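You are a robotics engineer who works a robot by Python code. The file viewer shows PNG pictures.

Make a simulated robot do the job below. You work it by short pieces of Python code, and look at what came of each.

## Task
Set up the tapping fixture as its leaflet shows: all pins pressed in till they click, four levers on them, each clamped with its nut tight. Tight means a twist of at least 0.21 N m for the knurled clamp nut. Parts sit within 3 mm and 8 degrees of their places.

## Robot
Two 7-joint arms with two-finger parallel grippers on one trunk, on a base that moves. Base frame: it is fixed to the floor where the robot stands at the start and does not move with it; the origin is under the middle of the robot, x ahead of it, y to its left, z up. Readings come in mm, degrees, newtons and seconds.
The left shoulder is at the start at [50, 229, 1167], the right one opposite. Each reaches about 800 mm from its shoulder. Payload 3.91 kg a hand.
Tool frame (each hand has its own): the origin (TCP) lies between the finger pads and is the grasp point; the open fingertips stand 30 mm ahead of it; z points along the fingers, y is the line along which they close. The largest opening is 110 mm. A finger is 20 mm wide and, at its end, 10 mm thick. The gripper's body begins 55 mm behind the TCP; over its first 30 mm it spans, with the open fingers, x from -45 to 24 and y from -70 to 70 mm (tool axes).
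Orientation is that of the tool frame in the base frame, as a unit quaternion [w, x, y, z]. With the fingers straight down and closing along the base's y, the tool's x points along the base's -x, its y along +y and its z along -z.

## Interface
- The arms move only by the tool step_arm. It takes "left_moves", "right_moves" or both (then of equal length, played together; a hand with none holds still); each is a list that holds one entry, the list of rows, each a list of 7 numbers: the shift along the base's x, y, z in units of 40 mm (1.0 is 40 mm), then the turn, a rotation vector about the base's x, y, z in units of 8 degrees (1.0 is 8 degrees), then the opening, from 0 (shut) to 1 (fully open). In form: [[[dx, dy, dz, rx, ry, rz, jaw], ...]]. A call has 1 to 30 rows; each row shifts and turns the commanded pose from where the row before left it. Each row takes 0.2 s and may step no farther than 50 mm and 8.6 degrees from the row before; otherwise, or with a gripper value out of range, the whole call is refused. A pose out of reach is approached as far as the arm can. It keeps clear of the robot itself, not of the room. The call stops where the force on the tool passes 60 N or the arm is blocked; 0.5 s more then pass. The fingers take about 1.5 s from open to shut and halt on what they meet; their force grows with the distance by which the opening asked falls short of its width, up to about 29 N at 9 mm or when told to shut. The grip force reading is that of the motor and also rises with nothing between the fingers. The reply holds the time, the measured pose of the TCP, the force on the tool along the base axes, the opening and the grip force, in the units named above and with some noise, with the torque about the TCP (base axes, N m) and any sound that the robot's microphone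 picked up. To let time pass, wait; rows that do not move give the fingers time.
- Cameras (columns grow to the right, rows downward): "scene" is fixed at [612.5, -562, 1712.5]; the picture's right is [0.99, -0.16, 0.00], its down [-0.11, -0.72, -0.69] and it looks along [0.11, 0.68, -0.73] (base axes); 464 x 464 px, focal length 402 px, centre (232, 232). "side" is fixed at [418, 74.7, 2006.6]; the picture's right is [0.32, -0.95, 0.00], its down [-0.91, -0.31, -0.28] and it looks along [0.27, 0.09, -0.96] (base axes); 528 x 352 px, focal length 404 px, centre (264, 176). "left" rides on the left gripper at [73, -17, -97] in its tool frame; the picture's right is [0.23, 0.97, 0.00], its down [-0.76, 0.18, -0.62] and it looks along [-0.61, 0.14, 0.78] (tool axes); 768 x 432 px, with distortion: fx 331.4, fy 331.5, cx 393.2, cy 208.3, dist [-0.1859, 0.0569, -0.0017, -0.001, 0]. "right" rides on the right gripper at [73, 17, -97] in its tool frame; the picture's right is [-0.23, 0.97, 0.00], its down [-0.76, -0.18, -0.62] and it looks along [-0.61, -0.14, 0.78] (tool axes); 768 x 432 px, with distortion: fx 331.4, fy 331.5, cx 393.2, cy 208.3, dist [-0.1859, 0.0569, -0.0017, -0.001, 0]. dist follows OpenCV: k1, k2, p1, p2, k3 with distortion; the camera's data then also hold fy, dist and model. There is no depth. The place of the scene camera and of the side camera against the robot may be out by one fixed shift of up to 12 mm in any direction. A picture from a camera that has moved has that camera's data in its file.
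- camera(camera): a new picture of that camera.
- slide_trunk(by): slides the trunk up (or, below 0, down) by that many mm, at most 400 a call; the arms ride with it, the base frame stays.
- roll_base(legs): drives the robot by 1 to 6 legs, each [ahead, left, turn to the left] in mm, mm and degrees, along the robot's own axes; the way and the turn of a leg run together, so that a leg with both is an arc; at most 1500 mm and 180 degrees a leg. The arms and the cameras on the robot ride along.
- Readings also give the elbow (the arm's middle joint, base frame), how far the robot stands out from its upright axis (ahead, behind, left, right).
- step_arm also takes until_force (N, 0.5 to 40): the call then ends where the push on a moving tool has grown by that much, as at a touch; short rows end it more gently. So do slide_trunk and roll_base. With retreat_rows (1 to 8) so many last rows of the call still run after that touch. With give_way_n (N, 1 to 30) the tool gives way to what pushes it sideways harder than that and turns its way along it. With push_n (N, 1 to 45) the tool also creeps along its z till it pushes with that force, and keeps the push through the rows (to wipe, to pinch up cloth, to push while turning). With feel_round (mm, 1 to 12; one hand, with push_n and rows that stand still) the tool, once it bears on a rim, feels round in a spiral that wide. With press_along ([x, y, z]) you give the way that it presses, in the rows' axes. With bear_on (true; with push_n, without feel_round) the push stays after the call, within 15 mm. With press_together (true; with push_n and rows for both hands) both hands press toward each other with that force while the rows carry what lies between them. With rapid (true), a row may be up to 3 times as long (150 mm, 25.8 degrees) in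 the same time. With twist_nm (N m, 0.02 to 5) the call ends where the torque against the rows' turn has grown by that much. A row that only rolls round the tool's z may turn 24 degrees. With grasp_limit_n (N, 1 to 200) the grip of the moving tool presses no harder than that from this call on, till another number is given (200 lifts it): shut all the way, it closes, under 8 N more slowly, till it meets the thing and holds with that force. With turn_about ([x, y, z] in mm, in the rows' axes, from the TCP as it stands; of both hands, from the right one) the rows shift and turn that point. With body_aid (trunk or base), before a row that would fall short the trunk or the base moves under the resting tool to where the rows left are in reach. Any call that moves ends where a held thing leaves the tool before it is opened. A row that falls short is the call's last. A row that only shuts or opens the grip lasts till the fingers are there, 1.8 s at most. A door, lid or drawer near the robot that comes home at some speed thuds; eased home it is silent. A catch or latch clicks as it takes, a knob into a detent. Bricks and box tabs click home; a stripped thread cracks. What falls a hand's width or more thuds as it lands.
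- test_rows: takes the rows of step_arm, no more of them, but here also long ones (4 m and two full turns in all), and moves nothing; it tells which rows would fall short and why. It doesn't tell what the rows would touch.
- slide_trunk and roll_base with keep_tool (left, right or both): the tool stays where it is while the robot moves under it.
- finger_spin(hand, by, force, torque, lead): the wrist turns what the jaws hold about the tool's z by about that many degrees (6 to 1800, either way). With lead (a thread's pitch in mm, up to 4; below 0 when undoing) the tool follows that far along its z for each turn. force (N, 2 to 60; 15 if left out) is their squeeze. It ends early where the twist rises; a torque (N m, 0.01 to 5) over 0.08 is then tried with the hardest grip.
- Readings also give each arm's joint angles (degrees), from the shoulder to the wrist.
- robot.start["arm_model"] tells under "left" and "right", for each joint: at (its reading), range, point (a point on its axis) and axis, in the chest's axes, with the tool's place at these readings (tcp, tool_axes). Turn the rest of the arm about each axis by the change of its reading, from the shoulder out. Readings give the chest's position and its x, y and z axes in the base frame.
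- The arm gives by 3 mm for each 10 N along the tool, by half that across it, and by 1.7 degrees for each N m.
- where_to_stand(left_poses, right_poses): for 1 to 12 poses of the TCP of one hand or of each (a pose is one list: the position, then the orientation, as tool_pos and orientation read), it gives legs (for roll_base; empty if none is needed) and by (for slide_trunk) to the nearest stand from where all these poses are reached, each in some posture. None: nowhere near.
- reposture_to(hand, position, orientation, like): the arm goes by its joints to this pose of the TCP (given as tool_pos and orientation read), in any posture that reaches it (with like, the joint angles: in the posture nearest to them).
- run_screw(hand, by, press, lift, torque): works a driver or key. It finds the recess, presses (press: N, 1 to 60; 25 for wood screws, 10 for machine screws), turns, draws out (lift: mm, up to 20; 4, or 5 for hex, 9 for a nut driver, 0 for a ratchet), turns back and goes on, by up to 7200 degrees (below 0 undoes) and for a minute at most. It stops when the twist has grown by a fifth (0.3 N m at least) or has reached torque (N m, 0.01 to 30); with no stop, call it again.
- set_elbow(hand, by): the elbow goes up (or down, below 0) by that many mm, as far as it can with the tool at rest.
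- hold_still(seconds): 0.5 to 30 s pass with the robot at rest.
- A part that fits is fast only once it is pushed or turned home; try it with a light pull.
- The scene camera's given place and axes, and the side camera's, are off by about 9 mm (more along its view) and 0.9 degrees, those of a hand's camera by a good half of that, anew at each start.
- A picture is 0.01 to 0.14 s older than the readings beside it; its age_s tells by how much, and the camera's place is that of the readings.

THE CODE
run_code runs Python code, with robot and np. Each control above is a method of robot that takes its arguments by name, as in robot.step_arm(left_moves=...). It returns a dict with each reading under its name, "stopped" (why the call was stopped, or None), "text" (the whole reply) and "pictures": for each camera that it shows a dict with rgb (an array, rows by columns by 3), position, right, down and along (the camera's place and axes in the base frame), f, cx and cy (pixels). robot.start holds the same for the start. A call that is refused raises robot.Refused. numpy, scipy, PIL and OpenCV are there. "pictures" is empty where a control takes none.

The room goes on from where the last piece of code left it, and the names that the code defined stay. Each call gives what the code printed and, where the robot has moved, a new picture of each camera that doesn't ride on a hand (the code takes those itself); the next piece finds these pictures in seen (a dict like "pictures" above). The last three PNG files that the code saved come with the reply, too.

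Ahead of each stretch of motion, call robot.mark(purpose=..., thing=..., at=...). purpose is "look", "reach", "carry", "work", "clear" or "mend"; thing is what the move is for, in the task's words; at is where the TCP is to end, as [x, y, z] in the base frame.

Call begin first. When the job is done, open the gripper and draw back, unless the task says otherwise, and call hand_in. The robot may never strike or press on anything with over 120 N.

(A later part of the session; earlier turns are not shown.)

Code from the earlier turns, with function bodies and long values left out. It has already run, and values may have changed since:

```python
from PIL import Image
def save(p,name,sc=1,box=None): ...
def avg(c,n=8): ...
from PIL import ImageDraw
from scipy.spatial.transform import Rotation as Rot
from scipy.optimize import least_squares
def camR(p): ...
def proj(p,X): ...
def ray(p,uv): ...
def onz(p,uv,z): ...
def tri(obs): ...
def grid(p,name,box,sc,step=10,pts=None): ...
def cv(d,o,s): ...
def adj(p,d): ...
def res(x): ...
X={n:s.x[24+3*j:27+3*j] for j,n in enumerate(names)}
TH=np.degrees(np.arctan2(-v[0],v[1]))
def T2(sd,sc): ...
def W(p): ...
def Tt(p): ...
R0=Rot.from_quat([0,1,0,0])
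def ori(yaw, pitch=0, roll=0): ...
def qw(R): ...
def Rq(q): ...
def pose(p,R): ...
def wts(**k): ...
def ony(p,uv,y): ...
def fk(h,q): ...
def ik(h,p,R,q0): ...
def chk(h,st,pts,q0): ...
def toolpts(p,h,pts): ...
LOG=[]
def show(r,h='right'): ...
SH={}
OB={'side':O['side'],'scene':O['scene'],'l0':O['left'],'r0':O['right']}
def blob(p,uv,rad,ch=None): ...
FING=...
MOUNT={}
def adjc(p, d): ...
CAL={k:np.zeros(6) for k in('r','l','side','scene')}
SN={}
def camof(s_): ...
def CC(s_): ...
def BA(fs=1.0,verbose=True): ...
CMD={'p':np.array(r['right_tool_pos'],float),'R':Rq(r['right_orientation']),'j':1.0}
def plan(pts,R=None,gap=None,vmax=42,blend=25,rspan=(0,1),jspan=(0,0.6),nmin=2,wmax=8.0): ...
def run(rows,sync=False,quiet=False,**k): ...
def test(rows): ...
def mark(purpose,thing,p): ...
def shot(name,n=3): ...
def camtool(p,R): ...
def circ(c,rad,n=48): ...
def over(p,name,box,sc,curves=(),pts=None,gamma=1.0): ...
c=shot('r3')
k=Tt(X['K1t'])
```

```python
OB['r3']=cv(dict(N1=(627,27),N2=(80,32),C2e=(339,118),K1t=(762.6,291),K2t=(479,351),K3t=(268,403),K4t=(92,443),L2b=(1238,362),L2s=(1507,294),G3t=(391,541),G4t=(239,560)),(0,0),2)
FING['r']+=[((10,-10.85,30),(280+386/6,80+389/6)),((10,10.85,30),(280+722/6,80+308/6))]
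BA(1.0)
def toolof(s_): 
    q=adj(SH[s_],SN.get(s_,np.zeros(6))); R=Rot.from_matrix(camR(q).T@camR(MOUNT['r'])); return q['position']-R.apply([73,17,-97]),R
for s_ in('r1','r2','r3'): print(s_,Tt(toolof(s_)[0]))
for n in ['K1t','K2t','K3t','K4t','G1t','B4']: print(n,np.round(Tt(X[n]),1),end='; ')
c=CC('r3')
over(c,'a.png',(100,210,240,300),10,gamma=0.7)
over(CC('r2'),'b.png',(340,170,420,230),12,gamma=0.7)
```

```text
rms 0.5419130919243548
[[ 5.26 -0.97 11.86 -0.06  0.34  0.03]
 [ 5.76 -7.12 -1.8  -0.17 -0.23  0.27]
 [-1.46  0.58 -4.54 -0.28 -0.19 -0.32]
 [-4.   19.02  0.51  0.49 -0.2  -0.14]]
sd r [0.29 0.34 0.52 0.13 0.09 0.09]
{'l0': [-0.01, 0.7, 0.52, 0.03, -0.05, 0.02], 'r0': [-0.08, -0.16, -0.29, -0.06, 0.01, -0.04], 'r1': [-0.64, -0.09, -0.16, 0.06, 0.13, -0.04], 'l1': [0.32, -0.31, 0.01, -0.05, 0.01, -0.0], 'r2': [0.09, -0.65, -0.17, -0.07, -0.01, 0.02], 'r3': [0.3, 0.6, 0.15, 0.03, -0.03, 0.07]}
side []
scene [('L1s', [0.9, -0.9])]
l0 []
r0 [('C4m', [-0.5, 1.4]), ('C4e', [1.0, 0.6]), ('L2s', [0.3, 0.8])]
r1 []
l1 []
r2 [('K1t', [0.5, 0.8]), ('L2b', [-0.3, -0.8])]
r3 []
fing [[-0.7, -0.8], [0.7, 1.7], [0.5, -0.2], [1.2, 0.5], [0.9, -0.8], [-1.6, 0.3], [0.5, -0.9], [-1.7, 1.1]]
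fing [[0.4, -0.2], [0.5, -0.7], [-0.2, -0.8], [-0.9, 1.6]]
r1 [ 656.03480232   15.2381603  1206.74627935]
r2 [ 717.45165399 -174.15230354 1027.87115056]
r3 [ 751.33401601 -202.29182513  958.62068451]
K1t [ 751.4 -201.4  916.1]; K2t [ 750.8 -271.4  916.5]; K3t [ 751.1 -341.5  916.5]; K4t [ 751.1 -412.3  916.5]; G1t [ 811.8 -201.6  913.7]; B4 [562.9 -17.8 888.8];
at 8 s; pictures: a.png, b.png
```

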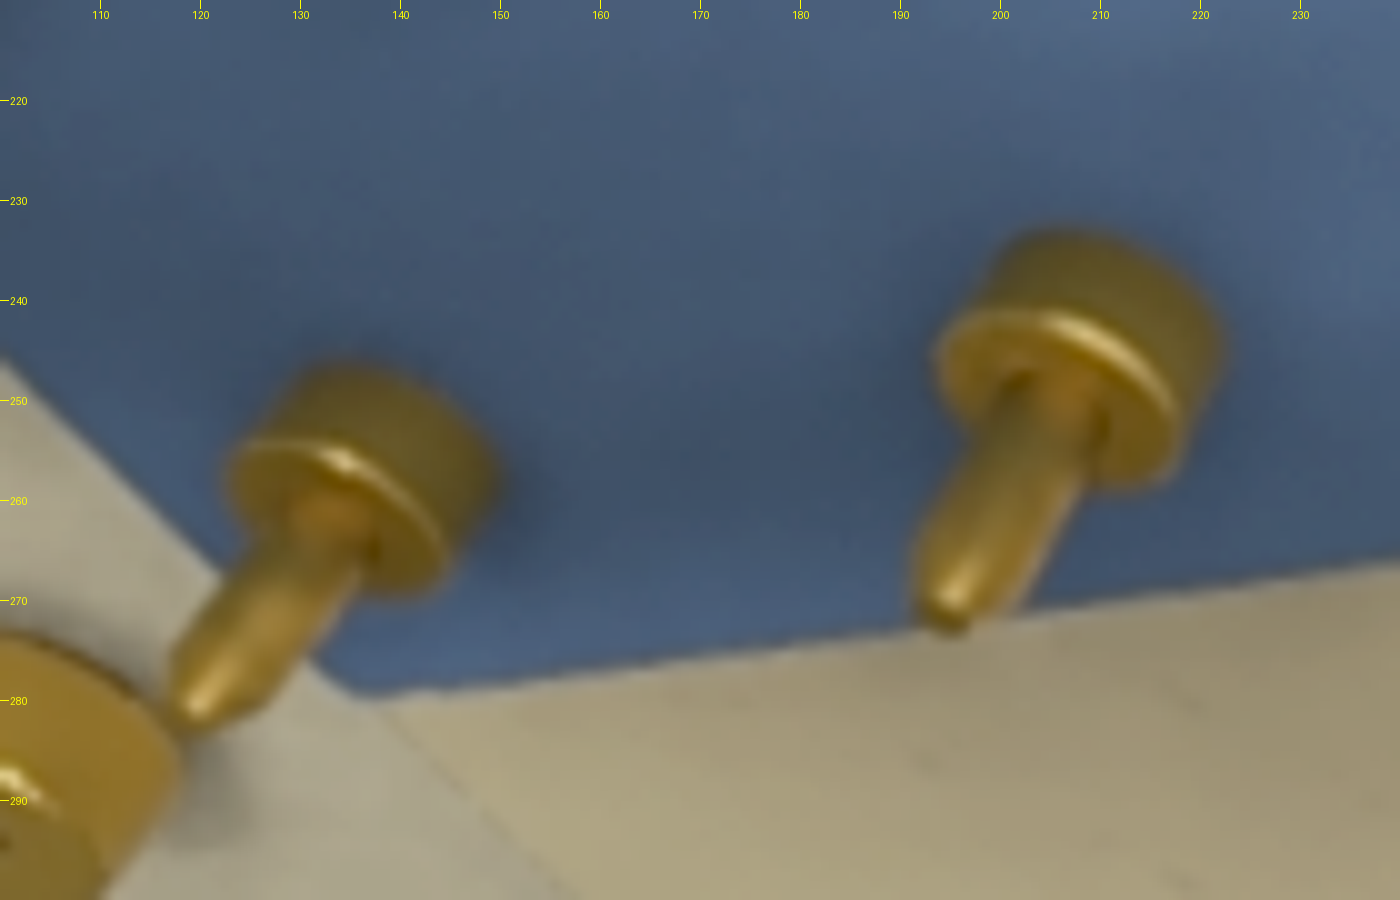

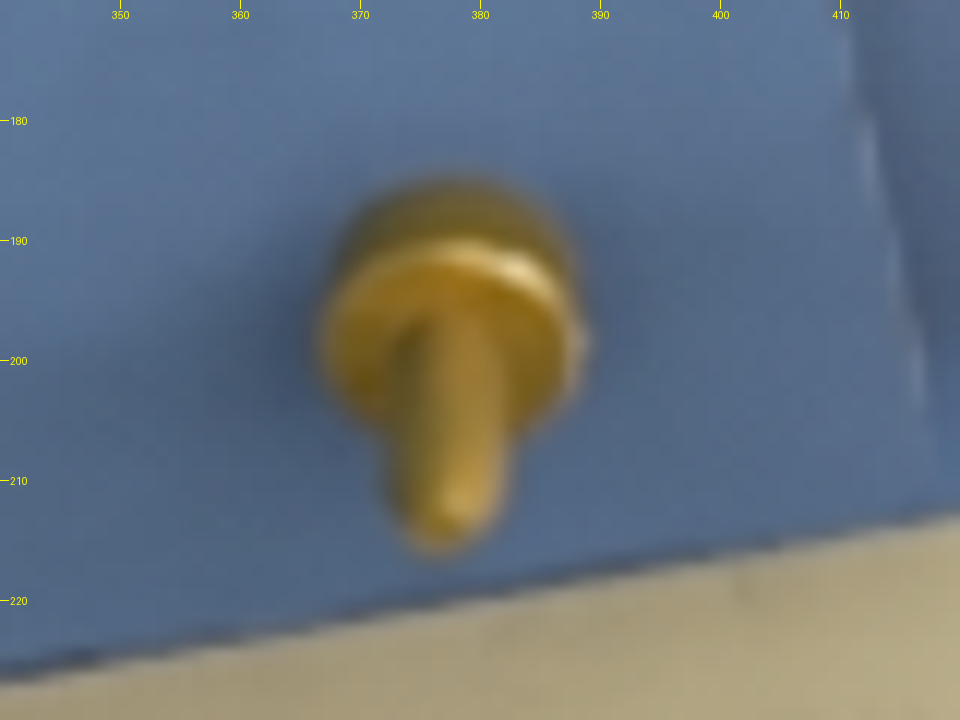

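```python
c=CC('r3'); print(Tt(onz(c,(381.3,122.5),893)),Tt(onz(c,(381.3,145.5),916.3)))
CMD['p']=toolof('r3')[0]
r=run(plan([(751.2,-202.0,929)],gap=17,jspan=(0,0.4)))
def down(d,step=2.0,gap=None,**k):
    n=int(np.ceil(abs(d)/step)); j=CMD['j'] if gap is None else gap/110
    return run([[0,0,-d/n/40,0,0,0,j]]*n,**k)
pxy=CMD['p'].copy()
r=down(12,1.5,until_force=2.5); print(r['text'])
c=shot('r4'); print(Tt(camtool(SH['r4'],SH['r4']['tool'][1])))
over(c,'a.png',(280,80,480,280),6,gamma=0.6)
```

```text
[ 750.87740397 -201.84109841  893.        ] [ 751.50589483 -201.32561424  916.3       ]
t 8.9 pos [ 751.3 -202.1  929.8] ypr [ 0.2  0.1 -0.1] F [ 0.6 -0.7 -1. ] T [-0.03 -0.01 -0.05] gap 18.7 grip 0.0 q [  96.   75. -105.  109.  -92.   80. -125.] stopped None
   extra {"right joints allow a turn about the tool's z of": [290.0, -40.0]}
   meas-cmd [ 0.1 -0.1  0.8]
t 10.0 pos [ 750.8 -203.6  929.1] ypr [ 0.2  0.  -0.1] F [ 0.7  0.6 -0.4] T [ 0.02  0.   -0.01] gap 18.7 grip 0.1 q [  95.   75. -105.  109.  -92.   80. -125.] stopped stopped in row 3 (right hand): the force on the tool changed by as much as was asked; the commanded pose now lies on the row's line, as far along as the tool got
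   extra {"right joints allow a turn about the tool's z of": [290.0, -40.0], 'stopped in row 3 (right hand)': "the force on the tool changed by as much as was asked; the commanded pose now lies on the row's line, as far along as the tool got"}
   meas-cmd [-0.4 -1.6 12.1]
time: 10.0
left_tool_pos: [350.5, 601.8, 1158.2]
left_orientation: [0.0, -0.35, 0.937, 0.0]
left_contact_force: [0.7, -0.1, 0.8]
left_torque: [0.0, 0.01, 0.02]
left_finger_gap: 109.9
left_grasp_force: 0.1
left_joint angles: [-26.6, 134.5, 34.7, 97.5, 128.5, -85.0, 29.4]
left_elbow: [58.6, 523.1, 1362.3]
right_tool_pos: [775.3, 64.3, 929.1]
right_orientation: [0.0, -0.175, 0.985, -0.001]
right_contact_force: [0.5, 0.8, -0.4]
right_torque: [0.02, 0.01, -0.01]
right_finger_gap: 18.7
right_grasp_force: 0.1
right_joint angles: [95.3, 75.2, -105.2, 109.4, -92.0, 80.2, -125.1]
right_elbow: [682.4, -213.6, 1170.4]
right joints allow a turn about the tool's z of: [290.0, -40.0]
trunk travel left (down, up): [-388.0, 115.0]
robot x, y, heading: [224.1, 85.8, 40.9]
stands out: [481.0, 295.0, 517.0, 588.0]
chest position: [225.9, 83.6, 1167.6]
chest axes: [[0.7554, 0.6553, 0.0], [-0.6553, 0.7554, 0.0], [-0.0001, 0.0, 1.0]]
stopped in row 3 (right hand): the force on the tool changed by as much as was asked; the commanded pose now lies on the row's line, as far along as the tool got
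[ 751.68050232 -201.08269331  928.50812708]
at 10 s; pictures: scene, side, a.png
```

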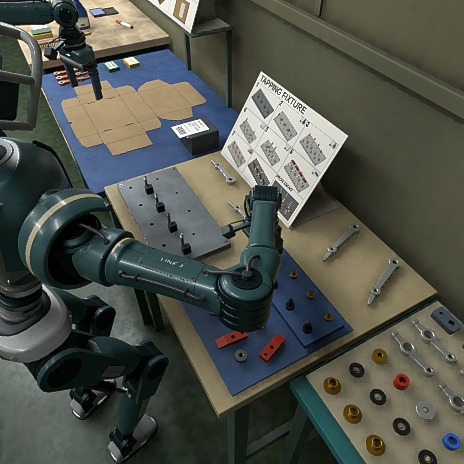

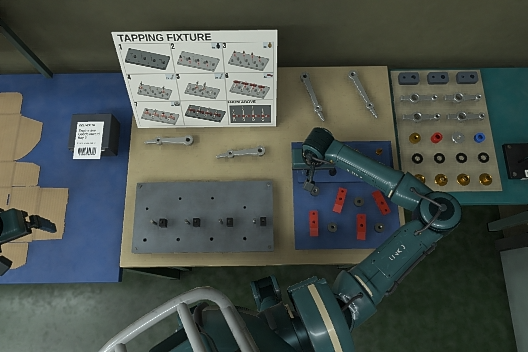

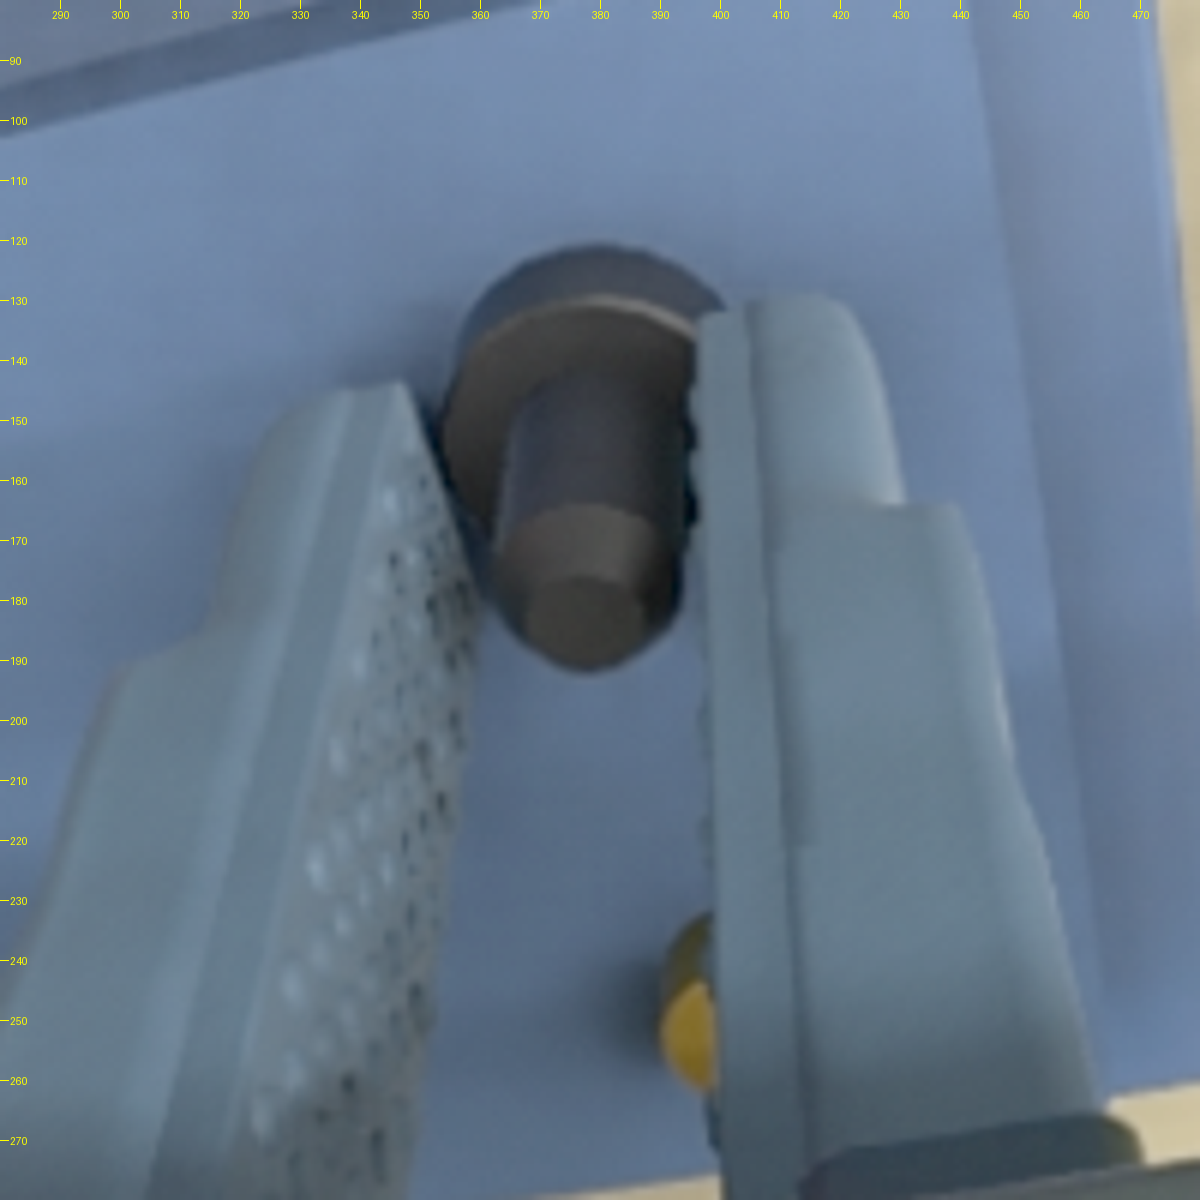

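```python
CMD['p']=np.r_[pxy[:2],928.6]
r=down(10,2,until_force=5)
c=shot('r4'); print(Tt(camtool(SH['r4'],SH['r4']['tool'][1])))
over(c,'a.png',(280,80,480,280),6,gamma=0.6)
```

```text
t 11.0 pos [ 750.3 -203.3  930. ] ypr [ 0.2  0.  -0.1] F [-0.  -0.6  1. ] T [ 0.    0.04 -0.02] gap 18.7 grip 0.1 q [  95.   75. -105.  110.  -92.   80. -125.] stopped stopped in row 3 (right hand): the force on the tool changed by as much as was asked; the commanded pose now lies on the row's line, as far along as the tool got
   extra {"right joints allow a turn about the tool's z of": [290.0, -40.0], 'stopped in row 3 (right hand)': "the force on the tool changed by as much as was asked; the commanded pose now lies on the row's line, as far along as the tool got"}
   meas-cmd [-0.9 -1.3 11.4]
[ 749.64071653 -202.89632887  929.80812708]
at 11 s; pictures: scene, side, a.png
```

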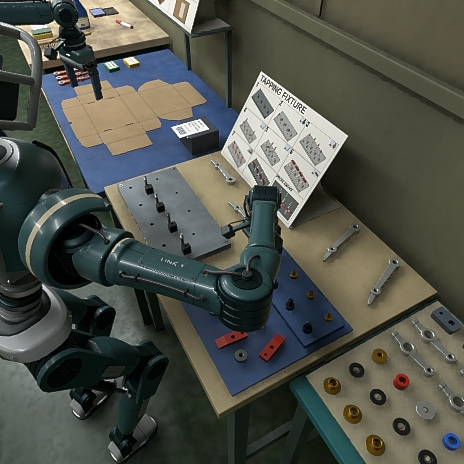

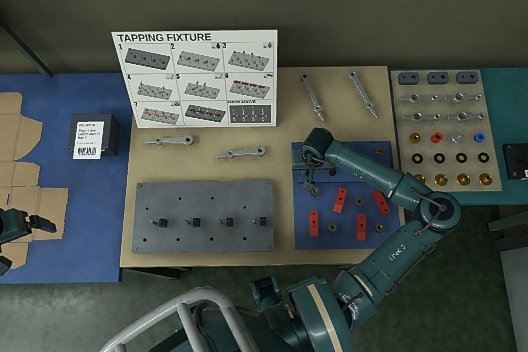

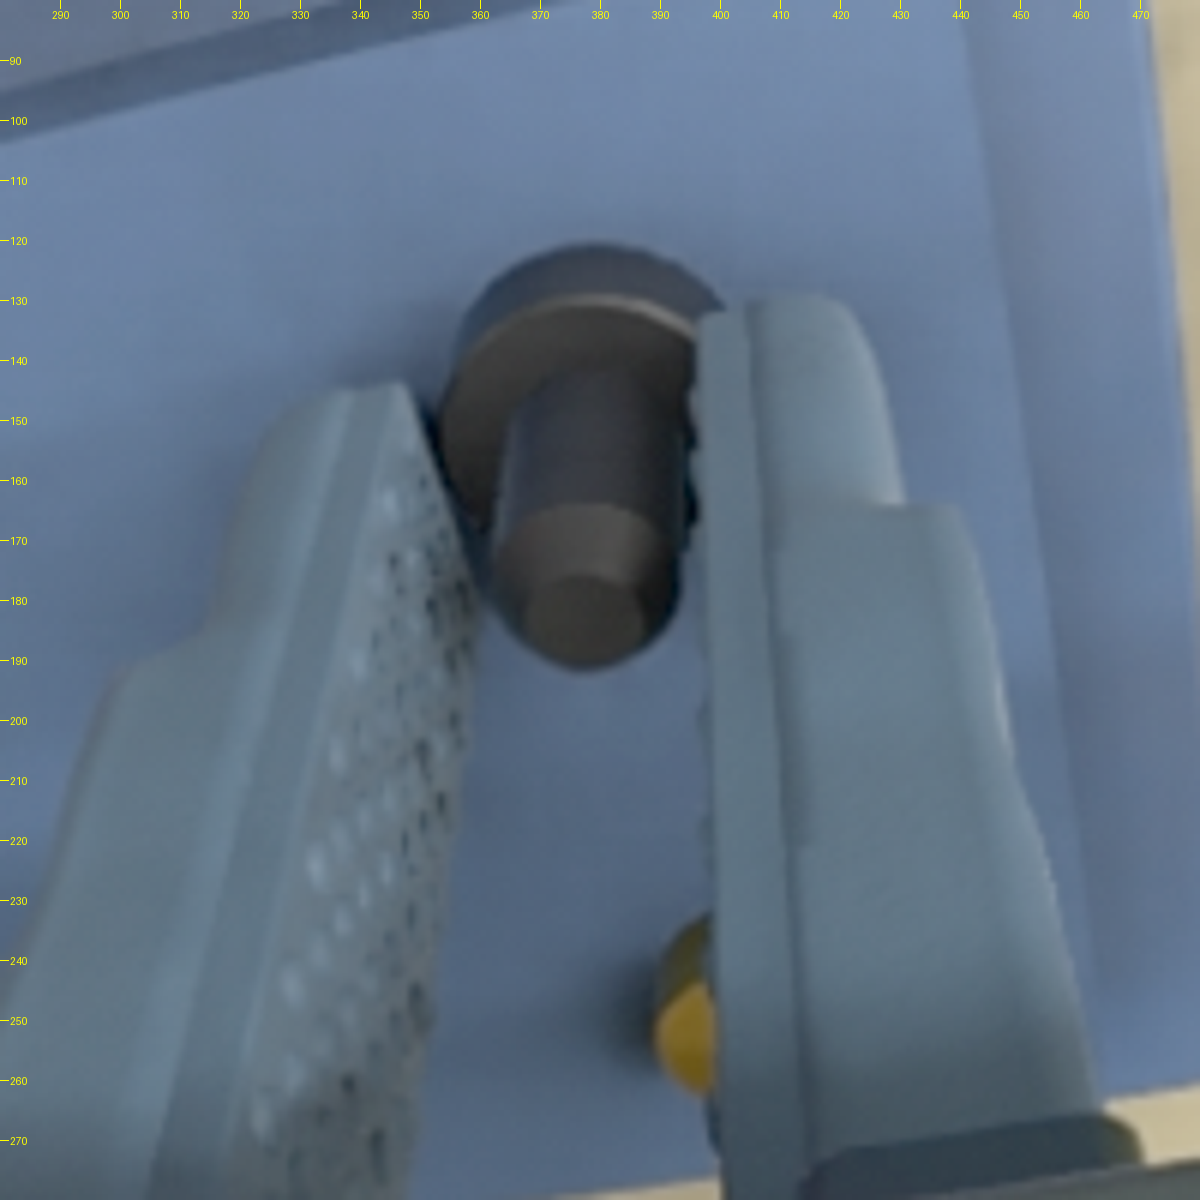

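```python
MC=adjc(MOUNT['r'],CAL['r']); print('cam in tool',MC['position'])
def tz(uv,z): 
    MC=adjc(MOUNT['r'],CAL['r']); return onz(MC,uv,z)
for z in (28,30,32,34,36,38): print('collar',z,np.round(tz((379.5,153.8),z),1),np.round(tz((381.3,122.5),z+29.6),1))
for z in (8,10,12,14): print('tip',z,np.round(tz((280+584/6,80+623/6),z),1),np.round(tz((381.3,145.5),z+29.6),1))
for z in (30,32,34):
    print(z,[np.round(tz(b,z)[:2],1).tolist() for a,b in FING['r']])
c=CC('r4')
grid(c,'b.png',(0,0,768,330),2,20,pts=proj(c,[X[n] for n in X]))
```

```text
cam in tool [ 65.35366219  20.64092858 -87.11789733]
collar 28 [ 3.6  1.7 28. ] [ 3.8  1.7 57.6]
collar 30 [ 2.5  1.4 30. ] [ 2.9  1.5 59.6]
collar 32 [ 1.5  1.  32. ] [ 2.1  1.2 61.6]
collar 34 [ 0.4  0.7 34. ] [ 1.2  1.  63.6]
collar 36 [-0.7  0.4 36. ] [ 0.4  0.7 65.6]
collar 38 [-1.7  0.1 38. ] [-0.5  0.4 67.6]
tip 8 [3.  1.4 8. ] [ 2.2  1.8 37.6]
tip 10 [ 1.7  0.9 10. ] [ 1.1  1.5 39.6]
tip 12 [ 0.4  0.5 12. ] [ 0.1  1.2 41.6]
tip 14 [-0.9  0.1 14. ] [-0.9  0.9 43.6]
30 [[9.6, -54.9], [-9.0, -54.9], [10.0, 54.8], [-9.6, 54.5], [9.7, -20.4], [10.0, 20.5], [9.7, -11.2], [10.3, 11.6]]
32 [[8.6, -56.2], [-10.3, -56.2], [9.0, 55.4], [-10.9, 55.1], [8.8, -21.1], [9.0, 20.5], [8.7, -11.7], [9.4, 11.4]]
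34 [[7.7, -57.5], [-11.6, -57.5], [8.1, 56.0], [-12.2, 55.7], [7.8, -21.8], [8.1, 20.5], [7.8, -12.3], [8.4, 11.3]]
at 11 s; pictures: b.png
```

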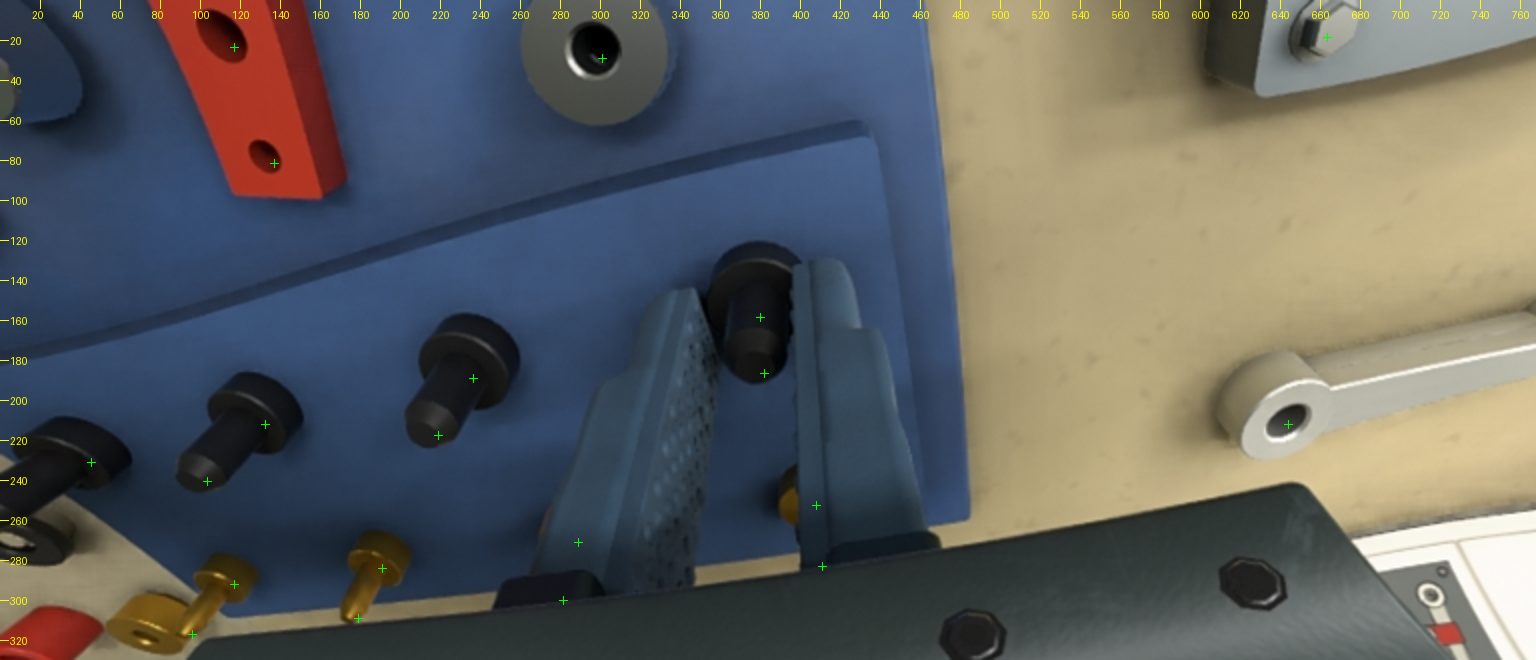

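```python
CMD['p']=np.r_[pxy[:2],929.0]
def grip(gap=0,**k): return run([[0,0,0,0,0,0,gap/110]],**k)
r=grip(0)
mark('carry','black pin',(563,-18,935))
rows=plan([(751.2,-202,1000),(640,-130,1012),(563,-40,1012),(563,-17.8,975)],ori(0),blend=[35,50,30]); test(rows)
# heights of studs and blocks
def t3(a,b): 
    Xx,e=tri([(CC(s_),uv) for s_,uv in (a,b)]); return np.round(Tt(Xx),1),e
print('stud3 top',t3(('l0',(938/3,30+393/3)),('r0',(330+1312/3.5,30+311/3.5))))
print('peg3 top',t3(('l0',(886/3,30+383/3)),('r0',(330+1221/3.5,30+325/3.5))))
print('stud1 top',t3(('l0',(1441/3,30+337/3)),('r1',(1189/2,68/2))))
```

```text
t 11.6 pos [ 750.3 -203.3  930.1] ypr [ 0.2  0.  -0.1] F [-0.5  0.2  0.1] T [ 0.03  0.01 -0.01] gap 10.9 grip 29.1 q [  95.   75. -105.  110.  -92.   80. -125.] stopped None
   extra {'left_mean force': [0.28, -0.25, -0.19], 'right_mean force': [0.04, -0.23, 0.28], "right joints allow a turn about the tool's z of": [290.0, -40.0]}
   meas-cmd [-0.9 -1.3  1.1]
11 rows: every row is in reach
stud3 top (array([606.1,  46.5, 937.1]), [array([ 0. , -0.1]), array([0. , 0.1])])
peg3 top (array([606.1,  22.8, 923.2]), [array([ 0.1, -0.5]), array([0.1, 0.4])])
stud1 top (array([606.2, 230.4, 937.3]), [array([0.6, 0.5]), array([-0.4, -0.6])])
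at 12 s; pictures: scene, side
```

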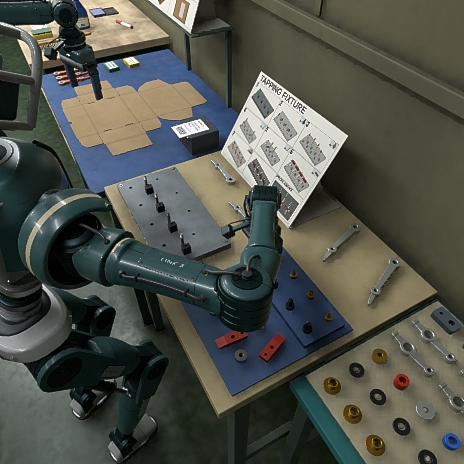

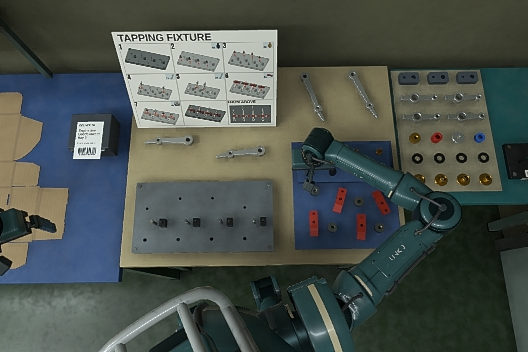

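```python
rows=plan([(751.2,-202,1000),(640,-120,1012),(563,-30,1010),(563,-17.8,982)],ori(0),blend=[35,50,30]); r=run(rows)
c=shot('r5'); print(Tt(camtool(SH['r5'],SH['r5']['tool'][1])))
over(c,'a.png',(290,50,470,230),6,gamma=0.6)
grid(c,'b.png',(0,0,768,330),2,20,pts=proj(c,[X[n] for n in X if n[0] in 'BSFNC']))
```

```text
t 14.3 pos [560.9 -17.2 982.2] ypr [-0.2  0.1  0. ] F [ 1.3  1.9 -0.2] T [ 0.01 -0.04  0.03] gap 10.9 grip 28.8 q [ 100.   44. -100.  137.  -86.   83.  -67.] stopped None
   extra {"right joints allow a turn about the tool's z of": [240.0, -100.0]}
   meas-cmd [-2.1  0.6  0.2]
[562.40967046 -16.71191412 982.35049031]
at 14 s; pictures: scene, side, a.png, b.png
```

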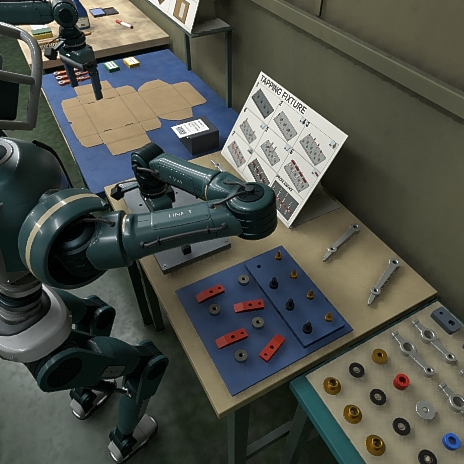

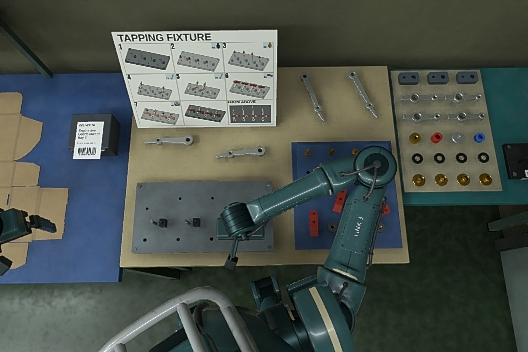

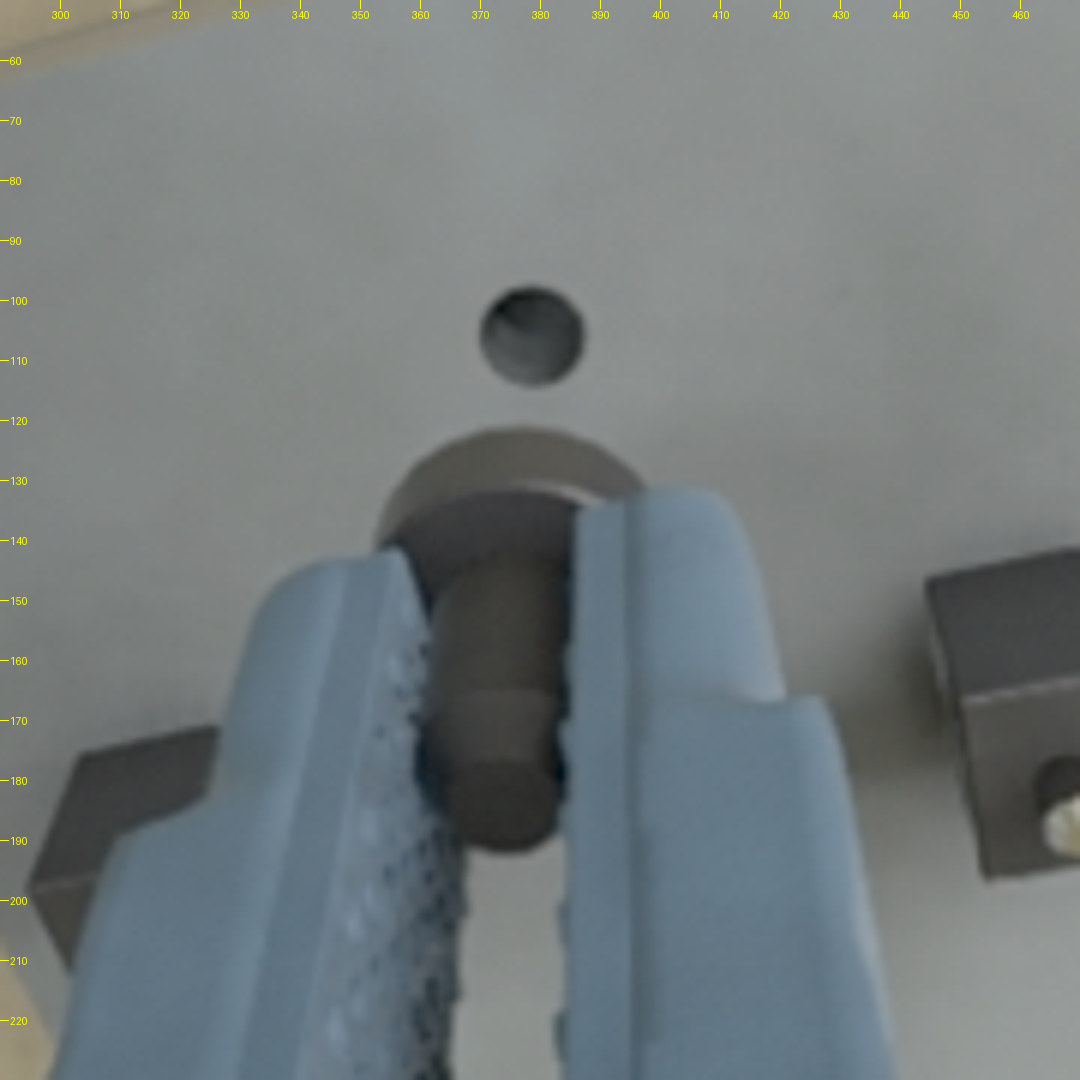

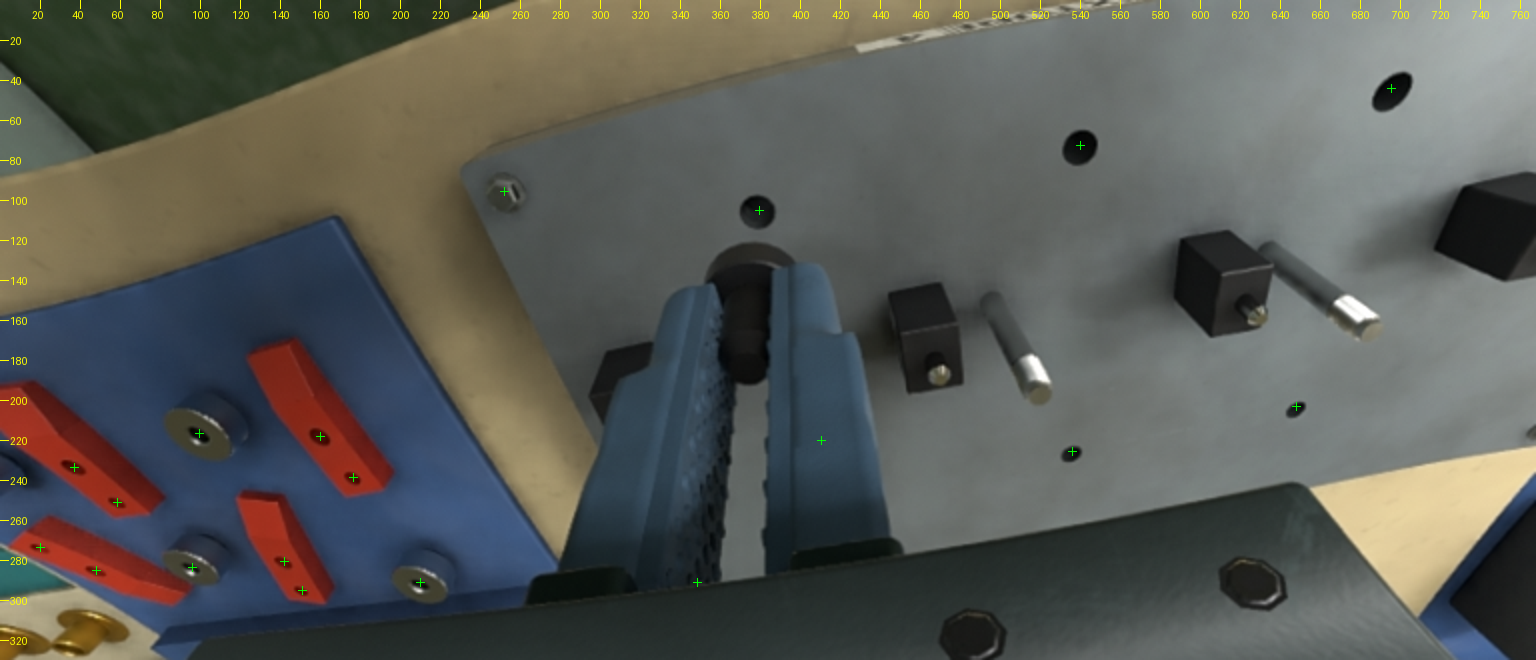

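```python
from scipy.ndimage import map_coordinates,gaussian_filter1d
def fitcirc(p,c,rad,win=2.0,arc=(0,360),sign=0,fixr=False,ch=None,its=3):
    # c in the frame of p; returns centre (same z), radius, rms
    g=p['rgb'].astype(float); g=np.log(8+(g.mean(2) if ch is None else g@np.array(ch)).clip(0)); c=np.array(c,float).copy(); r0=rad
    for it in range(its):
        a=np.radians(np.linspace(arc[0],arc[1],60)); rr=rad+np.linspace(-win,win,41); E=[]
        for t in a:
            pts=c+np.outer(rr,[np.cos(t),np.sin(t),0]); uv=proj(p,pts)
            if uv.min()<1 or uv[:,0].max()>767: continue
            pr=np.exp(map_coordinates(g,[uv[:,1]-.5,uv[:,0]-.5],order=1)); d=gaussian_filter1d(pr,2,order=1); d=np.abs(d) if sign==0 else d*sign
            i=np.argmax(d); w=np.clip(d-0.6*d[i],0,None)*(np.abs(np.arange(41)-i)<7)
            if w.sum()>0: E.append((pts[:,:2]*w[:,None]).sum(0)/w.sum())
        E=np.array(E)
        s=least_squares(lambda x:np.r_[np.linalg.norm(E-x[:2],axis=1)-(r0 if fixr else x[2]),(x[2]-r0)*.01],[c[0],c[1],rad],loss='cauchy',f_scale=0.2)
        c[:2]=s.x[:2]; rad=s.x[2]; win=max(1.0,win*0.7)
    return c,rad,float(np.median(np.abs(s.fun)))
c=CC('r5'); OB['r5']={}
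for n in('B4','B3','B2','S3','S2'):
    cc,rad,e=fitcirc(c,X[n],5 if n[0]=='B' else 4,sign=1); print(n,Tt(cc),rad,e); OB['r5'][n]=tuple(proj(c,cc)[0])
OB['r5'].update(cv(dict(U3=(1039,393),U2=(1367,329),P3=(939,375),P2=(1258,316),N3=(198,434),N1=(421,584),N2=(193,567),C1m=(320,436),C1e=(353,477),C3m=(74,467),C3e=(117,503)),(0,0),2))
OB['l0'].update(cv(dict(U3=(938,393),U2=(1186,362),U1=(1441,337),P3=(886,383),P2=(1124,352),P1=(1371,327)),(0,30),3))
OB['r0'].update(cv(dict(U3=(1312,311),P3=(1221,325),U4=(1077,425),P4=(1000,433),P2=(1507,193)),(330,30),3.5))
OB['r1'].update(cv(dict(U1=(1189,68),U2=(1029,28),P1=(1138,52)),(0,0),2))
BA(1.0)
for n in sorted(X):
    if n[0] in 'BSUP': print(n,np.round(Tt(X[n]),1),end='; ')
tp,tR=toolof('r5'); print('\ntool',Tt(tp),'hole in tool',tR.inv().apply(X['B4']-tp))
def toolcam(s_): q=adjc(MOUNT['r'],CAL['r']); q['rgb']=SH[s_]['rgb']; return q
tc=toolcam('r5')
for z in (38,40,42,44): print(z,fitcirc(tc,(0,0,z),11,arc=(-50,65),sign=1,win=3))
for z in (10,12,13,14): print(z,tz((290+503/6,50+806/6),z))
```

```text
B4 [563.46933836 -18.41630771 888.77636507] 5.072849003238356 0.06287473733938231
B3 [563.67322255  74.11574497 888.77528996] 5.109548124123292 0.09284804173178074
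B2 [563.86800202 166.79344421 888.7815272 ] 5.0941719823893115 0.06905158466978101
S3 [680.80655161  74.04411155 888.79214855] 4.026166971930739 0.15653775469099962
S2 [681.1636582  167.12787198 888.76442184] 4.183261347135847 0.18911376910536237
rms 0.5527934514036333
[[ 5.43 -1.04 11.88 -0.08  0.29 -0.03]
 [ 5.73 -6.96 -1.84 -0.12 -0.23  0.27]
 [-1.77  1.32 -4.71 -0.25 -0.16 -0.32]
 [-4.18 18.1  -0.31  0.44 -0.18 -0.13]]
sd r [0.27 0.3  0.51 0.11 0.09 0.08]
{'l0': [0.14, 0.58, 0.7, 0.03, -0.06, 0.01], 'r0': [-0.01, -0.13, -0.17, -0.02, 0.0, -0.07], 'r1': [-0.66, -0.2, -0.26, 0.09, 0.14, -0.04], 'l1': [0.42, -0.36, 0.03, -0.05, 0.0, 0.0], 'r2': [0.17, -0.64, -0.12, -0.06, -0.02, -0.0], 'r3': [0.42, 0.54, 0.19, 0.04, -0.04, 0.06], 'r5': [-0.51, 0.26, -0.27, -0.09, 0.02, 0.07]}
side []
scene [('L1s', [0.8, -0.9])]
l0 [('P3', [0.2, -0.9])]
r0 [('C4m', [-0.5, 1.4]), ('C4e', [0.9, 0.6]), ('L2s', [0.4, 0.8])]
r1 []
l1 []
r2 [('K1t', [0.5, 0.8]), ('L2b', [-0.4, -0.8])]
r3 []
r5 []
fing [[-0.7, -0.9], [0.7, 1.6], [0.5, -0.0], [1.2, 0.7], [0.8, -0.8], [-1.6, 0.4], [0.5, -0.9], [-1.8, 1.2]]
fing [[0.5, -0.3], [0.6, -0.8], [-0.2, -0.9], [-0.9, 1.5]]
B1 [562.6 258.3 888.9]; B2 [562.7 166.1 888.9]; B3 [562.8  74.  888.9]; B4 [562.8 -18.1 888.9]; P1 [606.2 206.6 923.6]; P2 [606.2 115.  922.4]; P3 [605.8  22.6 923. ]; S1 [650.9 258.5 888.9]; S2 [679.1 166.4 888.9]; S3 [679.2  74.1 888.9]; S4 [651.  -17.9 888.9]; U1 [606.2 230.2 937.3]; U2 [606.8 138.3 936.2]; U3 [606.4  46.  937.2]; 
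tool [561.84056363 -16.33744787 981.94743802] hole in tool [-1.30142167 -1.93408662 93.01868676]
38 (array([ 2.84294643,  0.27518866, 38.        ]), np.float64(10.583992572458707), 0.01905691460908976)
40 (array([ 1.84395686, -0.053204  , 40.        ]), np.float64(10.752937531623983), 0.019197151746096708)
42 (array([ 0.84547893, -0.38139963, 42.        ]), np.float64(10.921398423894662), 0.02024083544209887)
44 (array([-0.15216288, -0.70906224, 44.        ]), np.float64(11.089403483508956), 0.021619961546134547)
10 [ 1.79199022 -0.25212567 10.        ]
12 [ 0.48222945 -0.68621894 12.        ]
13 [-0.17265094 -0.90326557 13.        ]
14 [-0.82753133 -1.12031221 14.        ]
at 14 s; pictures: none, as the robot has not moved
```

```python
CMD['p']=tp.copy()
tgt=Tt(X['B4']-tR.apply([0.6,-0.4,52])); print(tgt)
r=run(plan([(tgt[0],tgt[1],952)]))
pxy=CMD['p'].copy()
mark('work','black pin',(tgt[0],tgt[1],931))
r=down(28,3,until_force=12)
c=shot('tmp',1); over(c,'a.png',(290,50,470,230),5,gamma=0.6)
```

```text
[563.59159395 -17.81786999 940.92008455]
t 15.4 pos [563.9 -20.5 950.9] ypr [-0.2  0.1  0.1] F [ 0.9 -0.7 -0.5] T [ 0.04 -0.01 -0.04] gap 10.9 grip 29.0 q [  96.   45. -103.  137.  -93.   81.  -67.] stopped None
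   extra {"right joints allow a turn about the tool's z of": [240.0, -100.0]}
   meas-cmd [ 0.3 -2.7 -1.1]
t 18.0 pos [562.3 -18.5 931.5] ypr [-0.1  0.2  0.8] F [-1.5  3.5  0.5] T [0.07 0.01 0.02] gap 10.9 grip 29.3 q [  93.   45. -105.  136.  -97.   79.  -67.] stopped stopped in row 10 (right hand): the force on the tool changed by as much as was asked; the commanded pose now lies on the row's line, as far along as the tool got
   extra {"right joints allow a turn about the tool's z of": [240.0, -100.0], 'heard': 'snap', 'stopped in row 10 (right hand)': "the force on the tool changed by as much as was asked; the commanded pose now lies on the row's line, as far along as the tool got"}
   meas-cmd [-1.2 -0.6  7.5]
Traceback (most recent call last):
  File "code24", line 8, in <module>
    c=shot('tmp',1); over(c,'a.png',(290,50,470,230),5,gamma=0.6)
  File "code12", line 41, in shot
    def shot(name,n=3): SH[name]=avg('right',n); SH[name]['tool']=(np.array(LOG[-1]['right_tool_pos']),Rq(LOG[-1]['right_orientation']),CMD['p'].copy()); return CC(name)
                                                                                                                                                                 ~~^^^^^^
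  File "code11", line 29, in CC
    def CC(s_): return adj(adjc(SH[s_],CAL[camof(s_)]),SN.get(s_,np.zeros(6)))
                                       ~~~^^^^^^^^^^^
KeyError: 't'
at 18 s; pictures: scene, side
```

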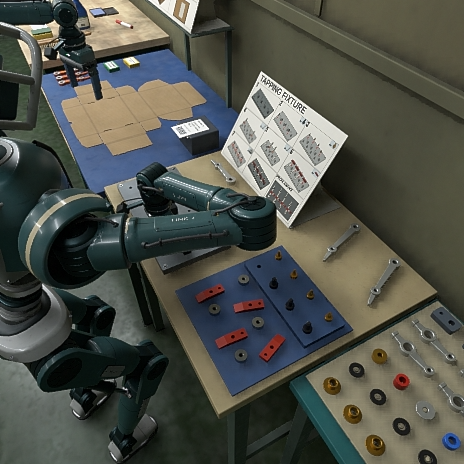

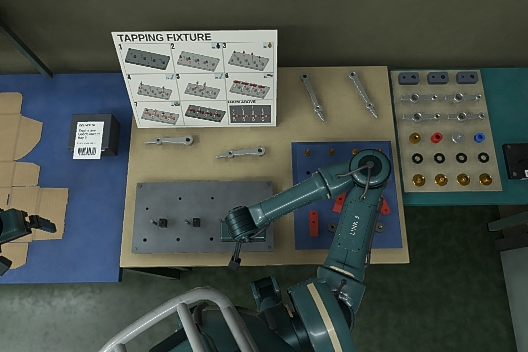

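```python
def show(r,h='right'):
    LOG.append(r)
    R=Rq(r[h+'_orientation']); e=(Rot.from_euler('z',-TH,degrees=True)*R*R0.inv()).as_euler('zyx',degrees=True)
    print('t',r['time'],'pos',np.round(Tt(r[h+'_tool_pos']),1),'ypr',np.round(e,1),'F',np.round(Tt(r.get(h+'_mean force',r[h+'_contact_force'])),1),'T',np.round(Tt(r[h+'_torque']),2),'gap',r[h+'_finger_gap'],'grip',r[h+'_grasp_force'],'q',np.round(r[h+'_joint angles']),'stopped',(r['stopped'] or '')[:90])
    ex={k:v for k,v in r.items() if k not in robot.start and not k.startswith('stopped in') and 'mean force' not in k and 'joints allow' not in k}
    if ex: print('   extra',ex)
CMD['p']=np.r_[pxy[:2],931.5]; CMD['R']=ori(0)
def pull(d=1.3): return run([[0,0,d/40,0,0,0,CMD['j']]]+[[0,0,0,0,0,0,CMD['j']]]*2)
r=pull(1.3)
c=shot('rt',1); over(c,'a.png',(290,50,470,230),5,gamma=0.6)
```

```text
t 18.6 pos [562.3 -18.2 931.6] ypr [-0.1  0.   0.5] F [-1.5  4.1 -2.9] T [ 0.15  0.03 -0.01] gap 10.9 grip 28.7 q [  93.   44. -105.  136.  -97.   79.  -67.] stopped 
   meas-cmd [-1.3 -0.4 -1.2]
at 19 s; pictures: scene, side, a.png
```

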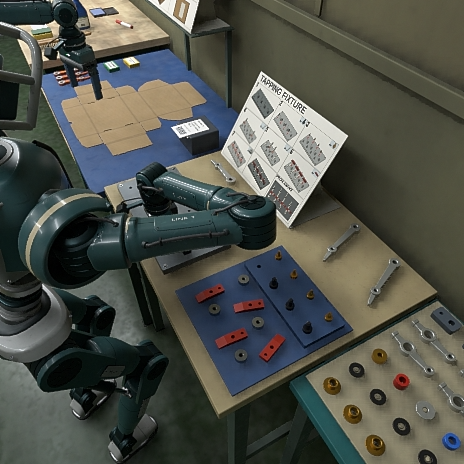

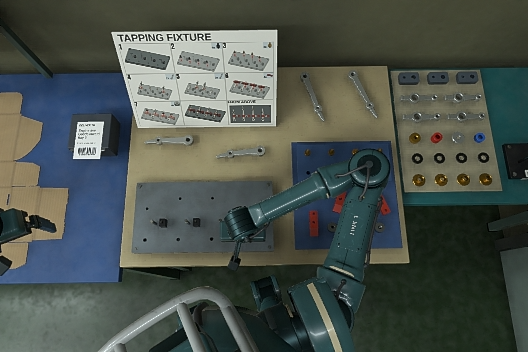

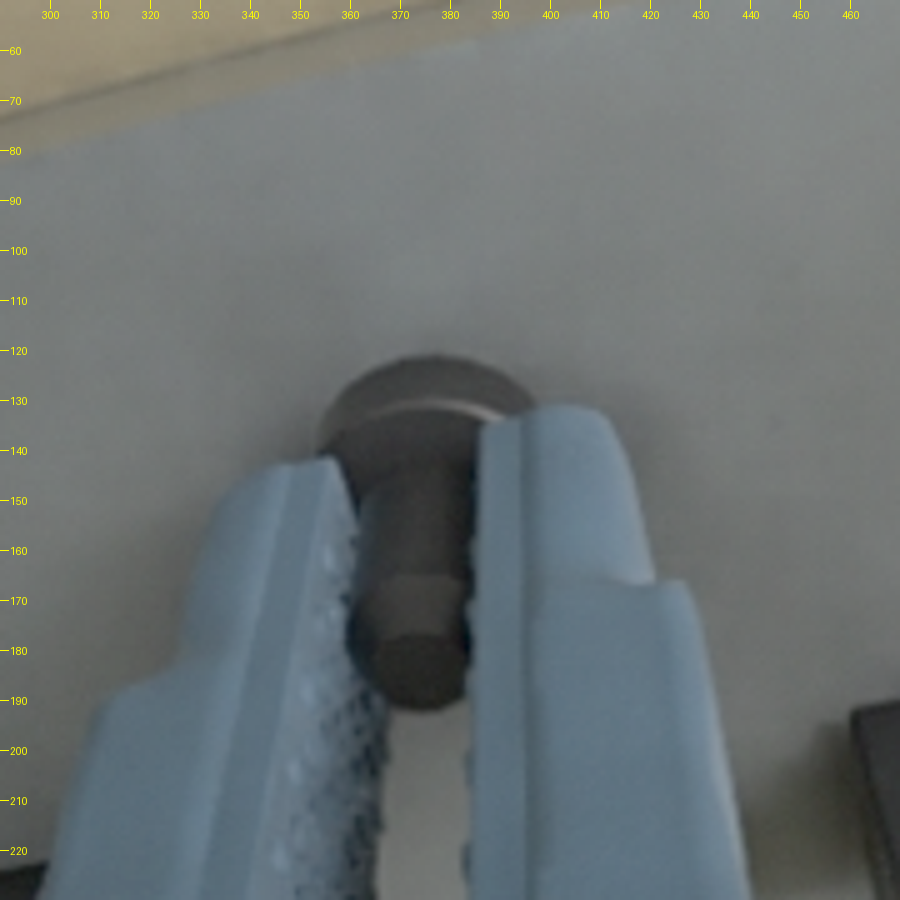

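```python
def look(name='rt',n=2):
    shot(name,n); tp,tR,cm=SH[name]['tool']; ct=camtool(SH[name],tR)
    est=0.4*ct+0.3*tp+0.3*cm; SN[name]=np.r_[est-ct,0,0,0]; CMD['p']=est.copy(); return CC(name)
def toward(c,Xw,half=70):
    d=c['position']-Xw; a=np.degrees(np.arctan2(d[1],d[0])); return (a-half,a+half)
def here(): return Tt(CMD['p'])
def to_pin(u,v,thing,gap,yaw=0,z=960):
    h=here(); mark('clear',thing,(h[0],h[1],990)); grip(gap)
    mark('reach',thing,(u,v,929))
    return run(plan([(h[0],h[1],995),(u,v,995),(u,v,z)],ori(yaw),blend=[30,30]))
r=to_pin(751,-271.6,'black pin',20)
c=look('r6'); cc,rad,e=fitcirc(c,W((751,-271.6,886.5)),11,arc=toward(c,W((751,-271.6,886.5))),sign=1,win=3,fixr=True,ch=(0,0.3,0.7)); print(here(),Tt(cc),rad,e)
over(c,'a.png',(290,50,470,230),5,[circ(Tt(cc),11)],gamma=0.6)
```

```text
t 19.6 pos [562.3 -18.2 931.6] ypr [-0.1  0.   0.5] F [-0.3  0.2  0.2] T [ 0.01 -0.03  0.02] gap 20.0 grip 0.0 q [  93.   44. -105.  136.  -97.   79.  -67.] stopped 
   meas-cmd [-1.3 -0.4 -1.2]
t 22.4 pos [ 749.6 -271.5  960.7] ypr [-0.1 -0.   0.1] F [-0.2 -0.9  0.7] T [ 0.01 -0.04 -0.01] gap 20.0 grip 0.1 q [  93.   86.  -96.  108.  -91.   87. -136.] stopped 
   meas-cmd [-1.4  0.1  0.7]
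[ 749.57055981 -271.37911294  961.12672578] [ 750.7887652 -272.4277594  886.5      ] 11.0 0.038847544967829606
at 22 s; pictures: scene, side, a.png
```

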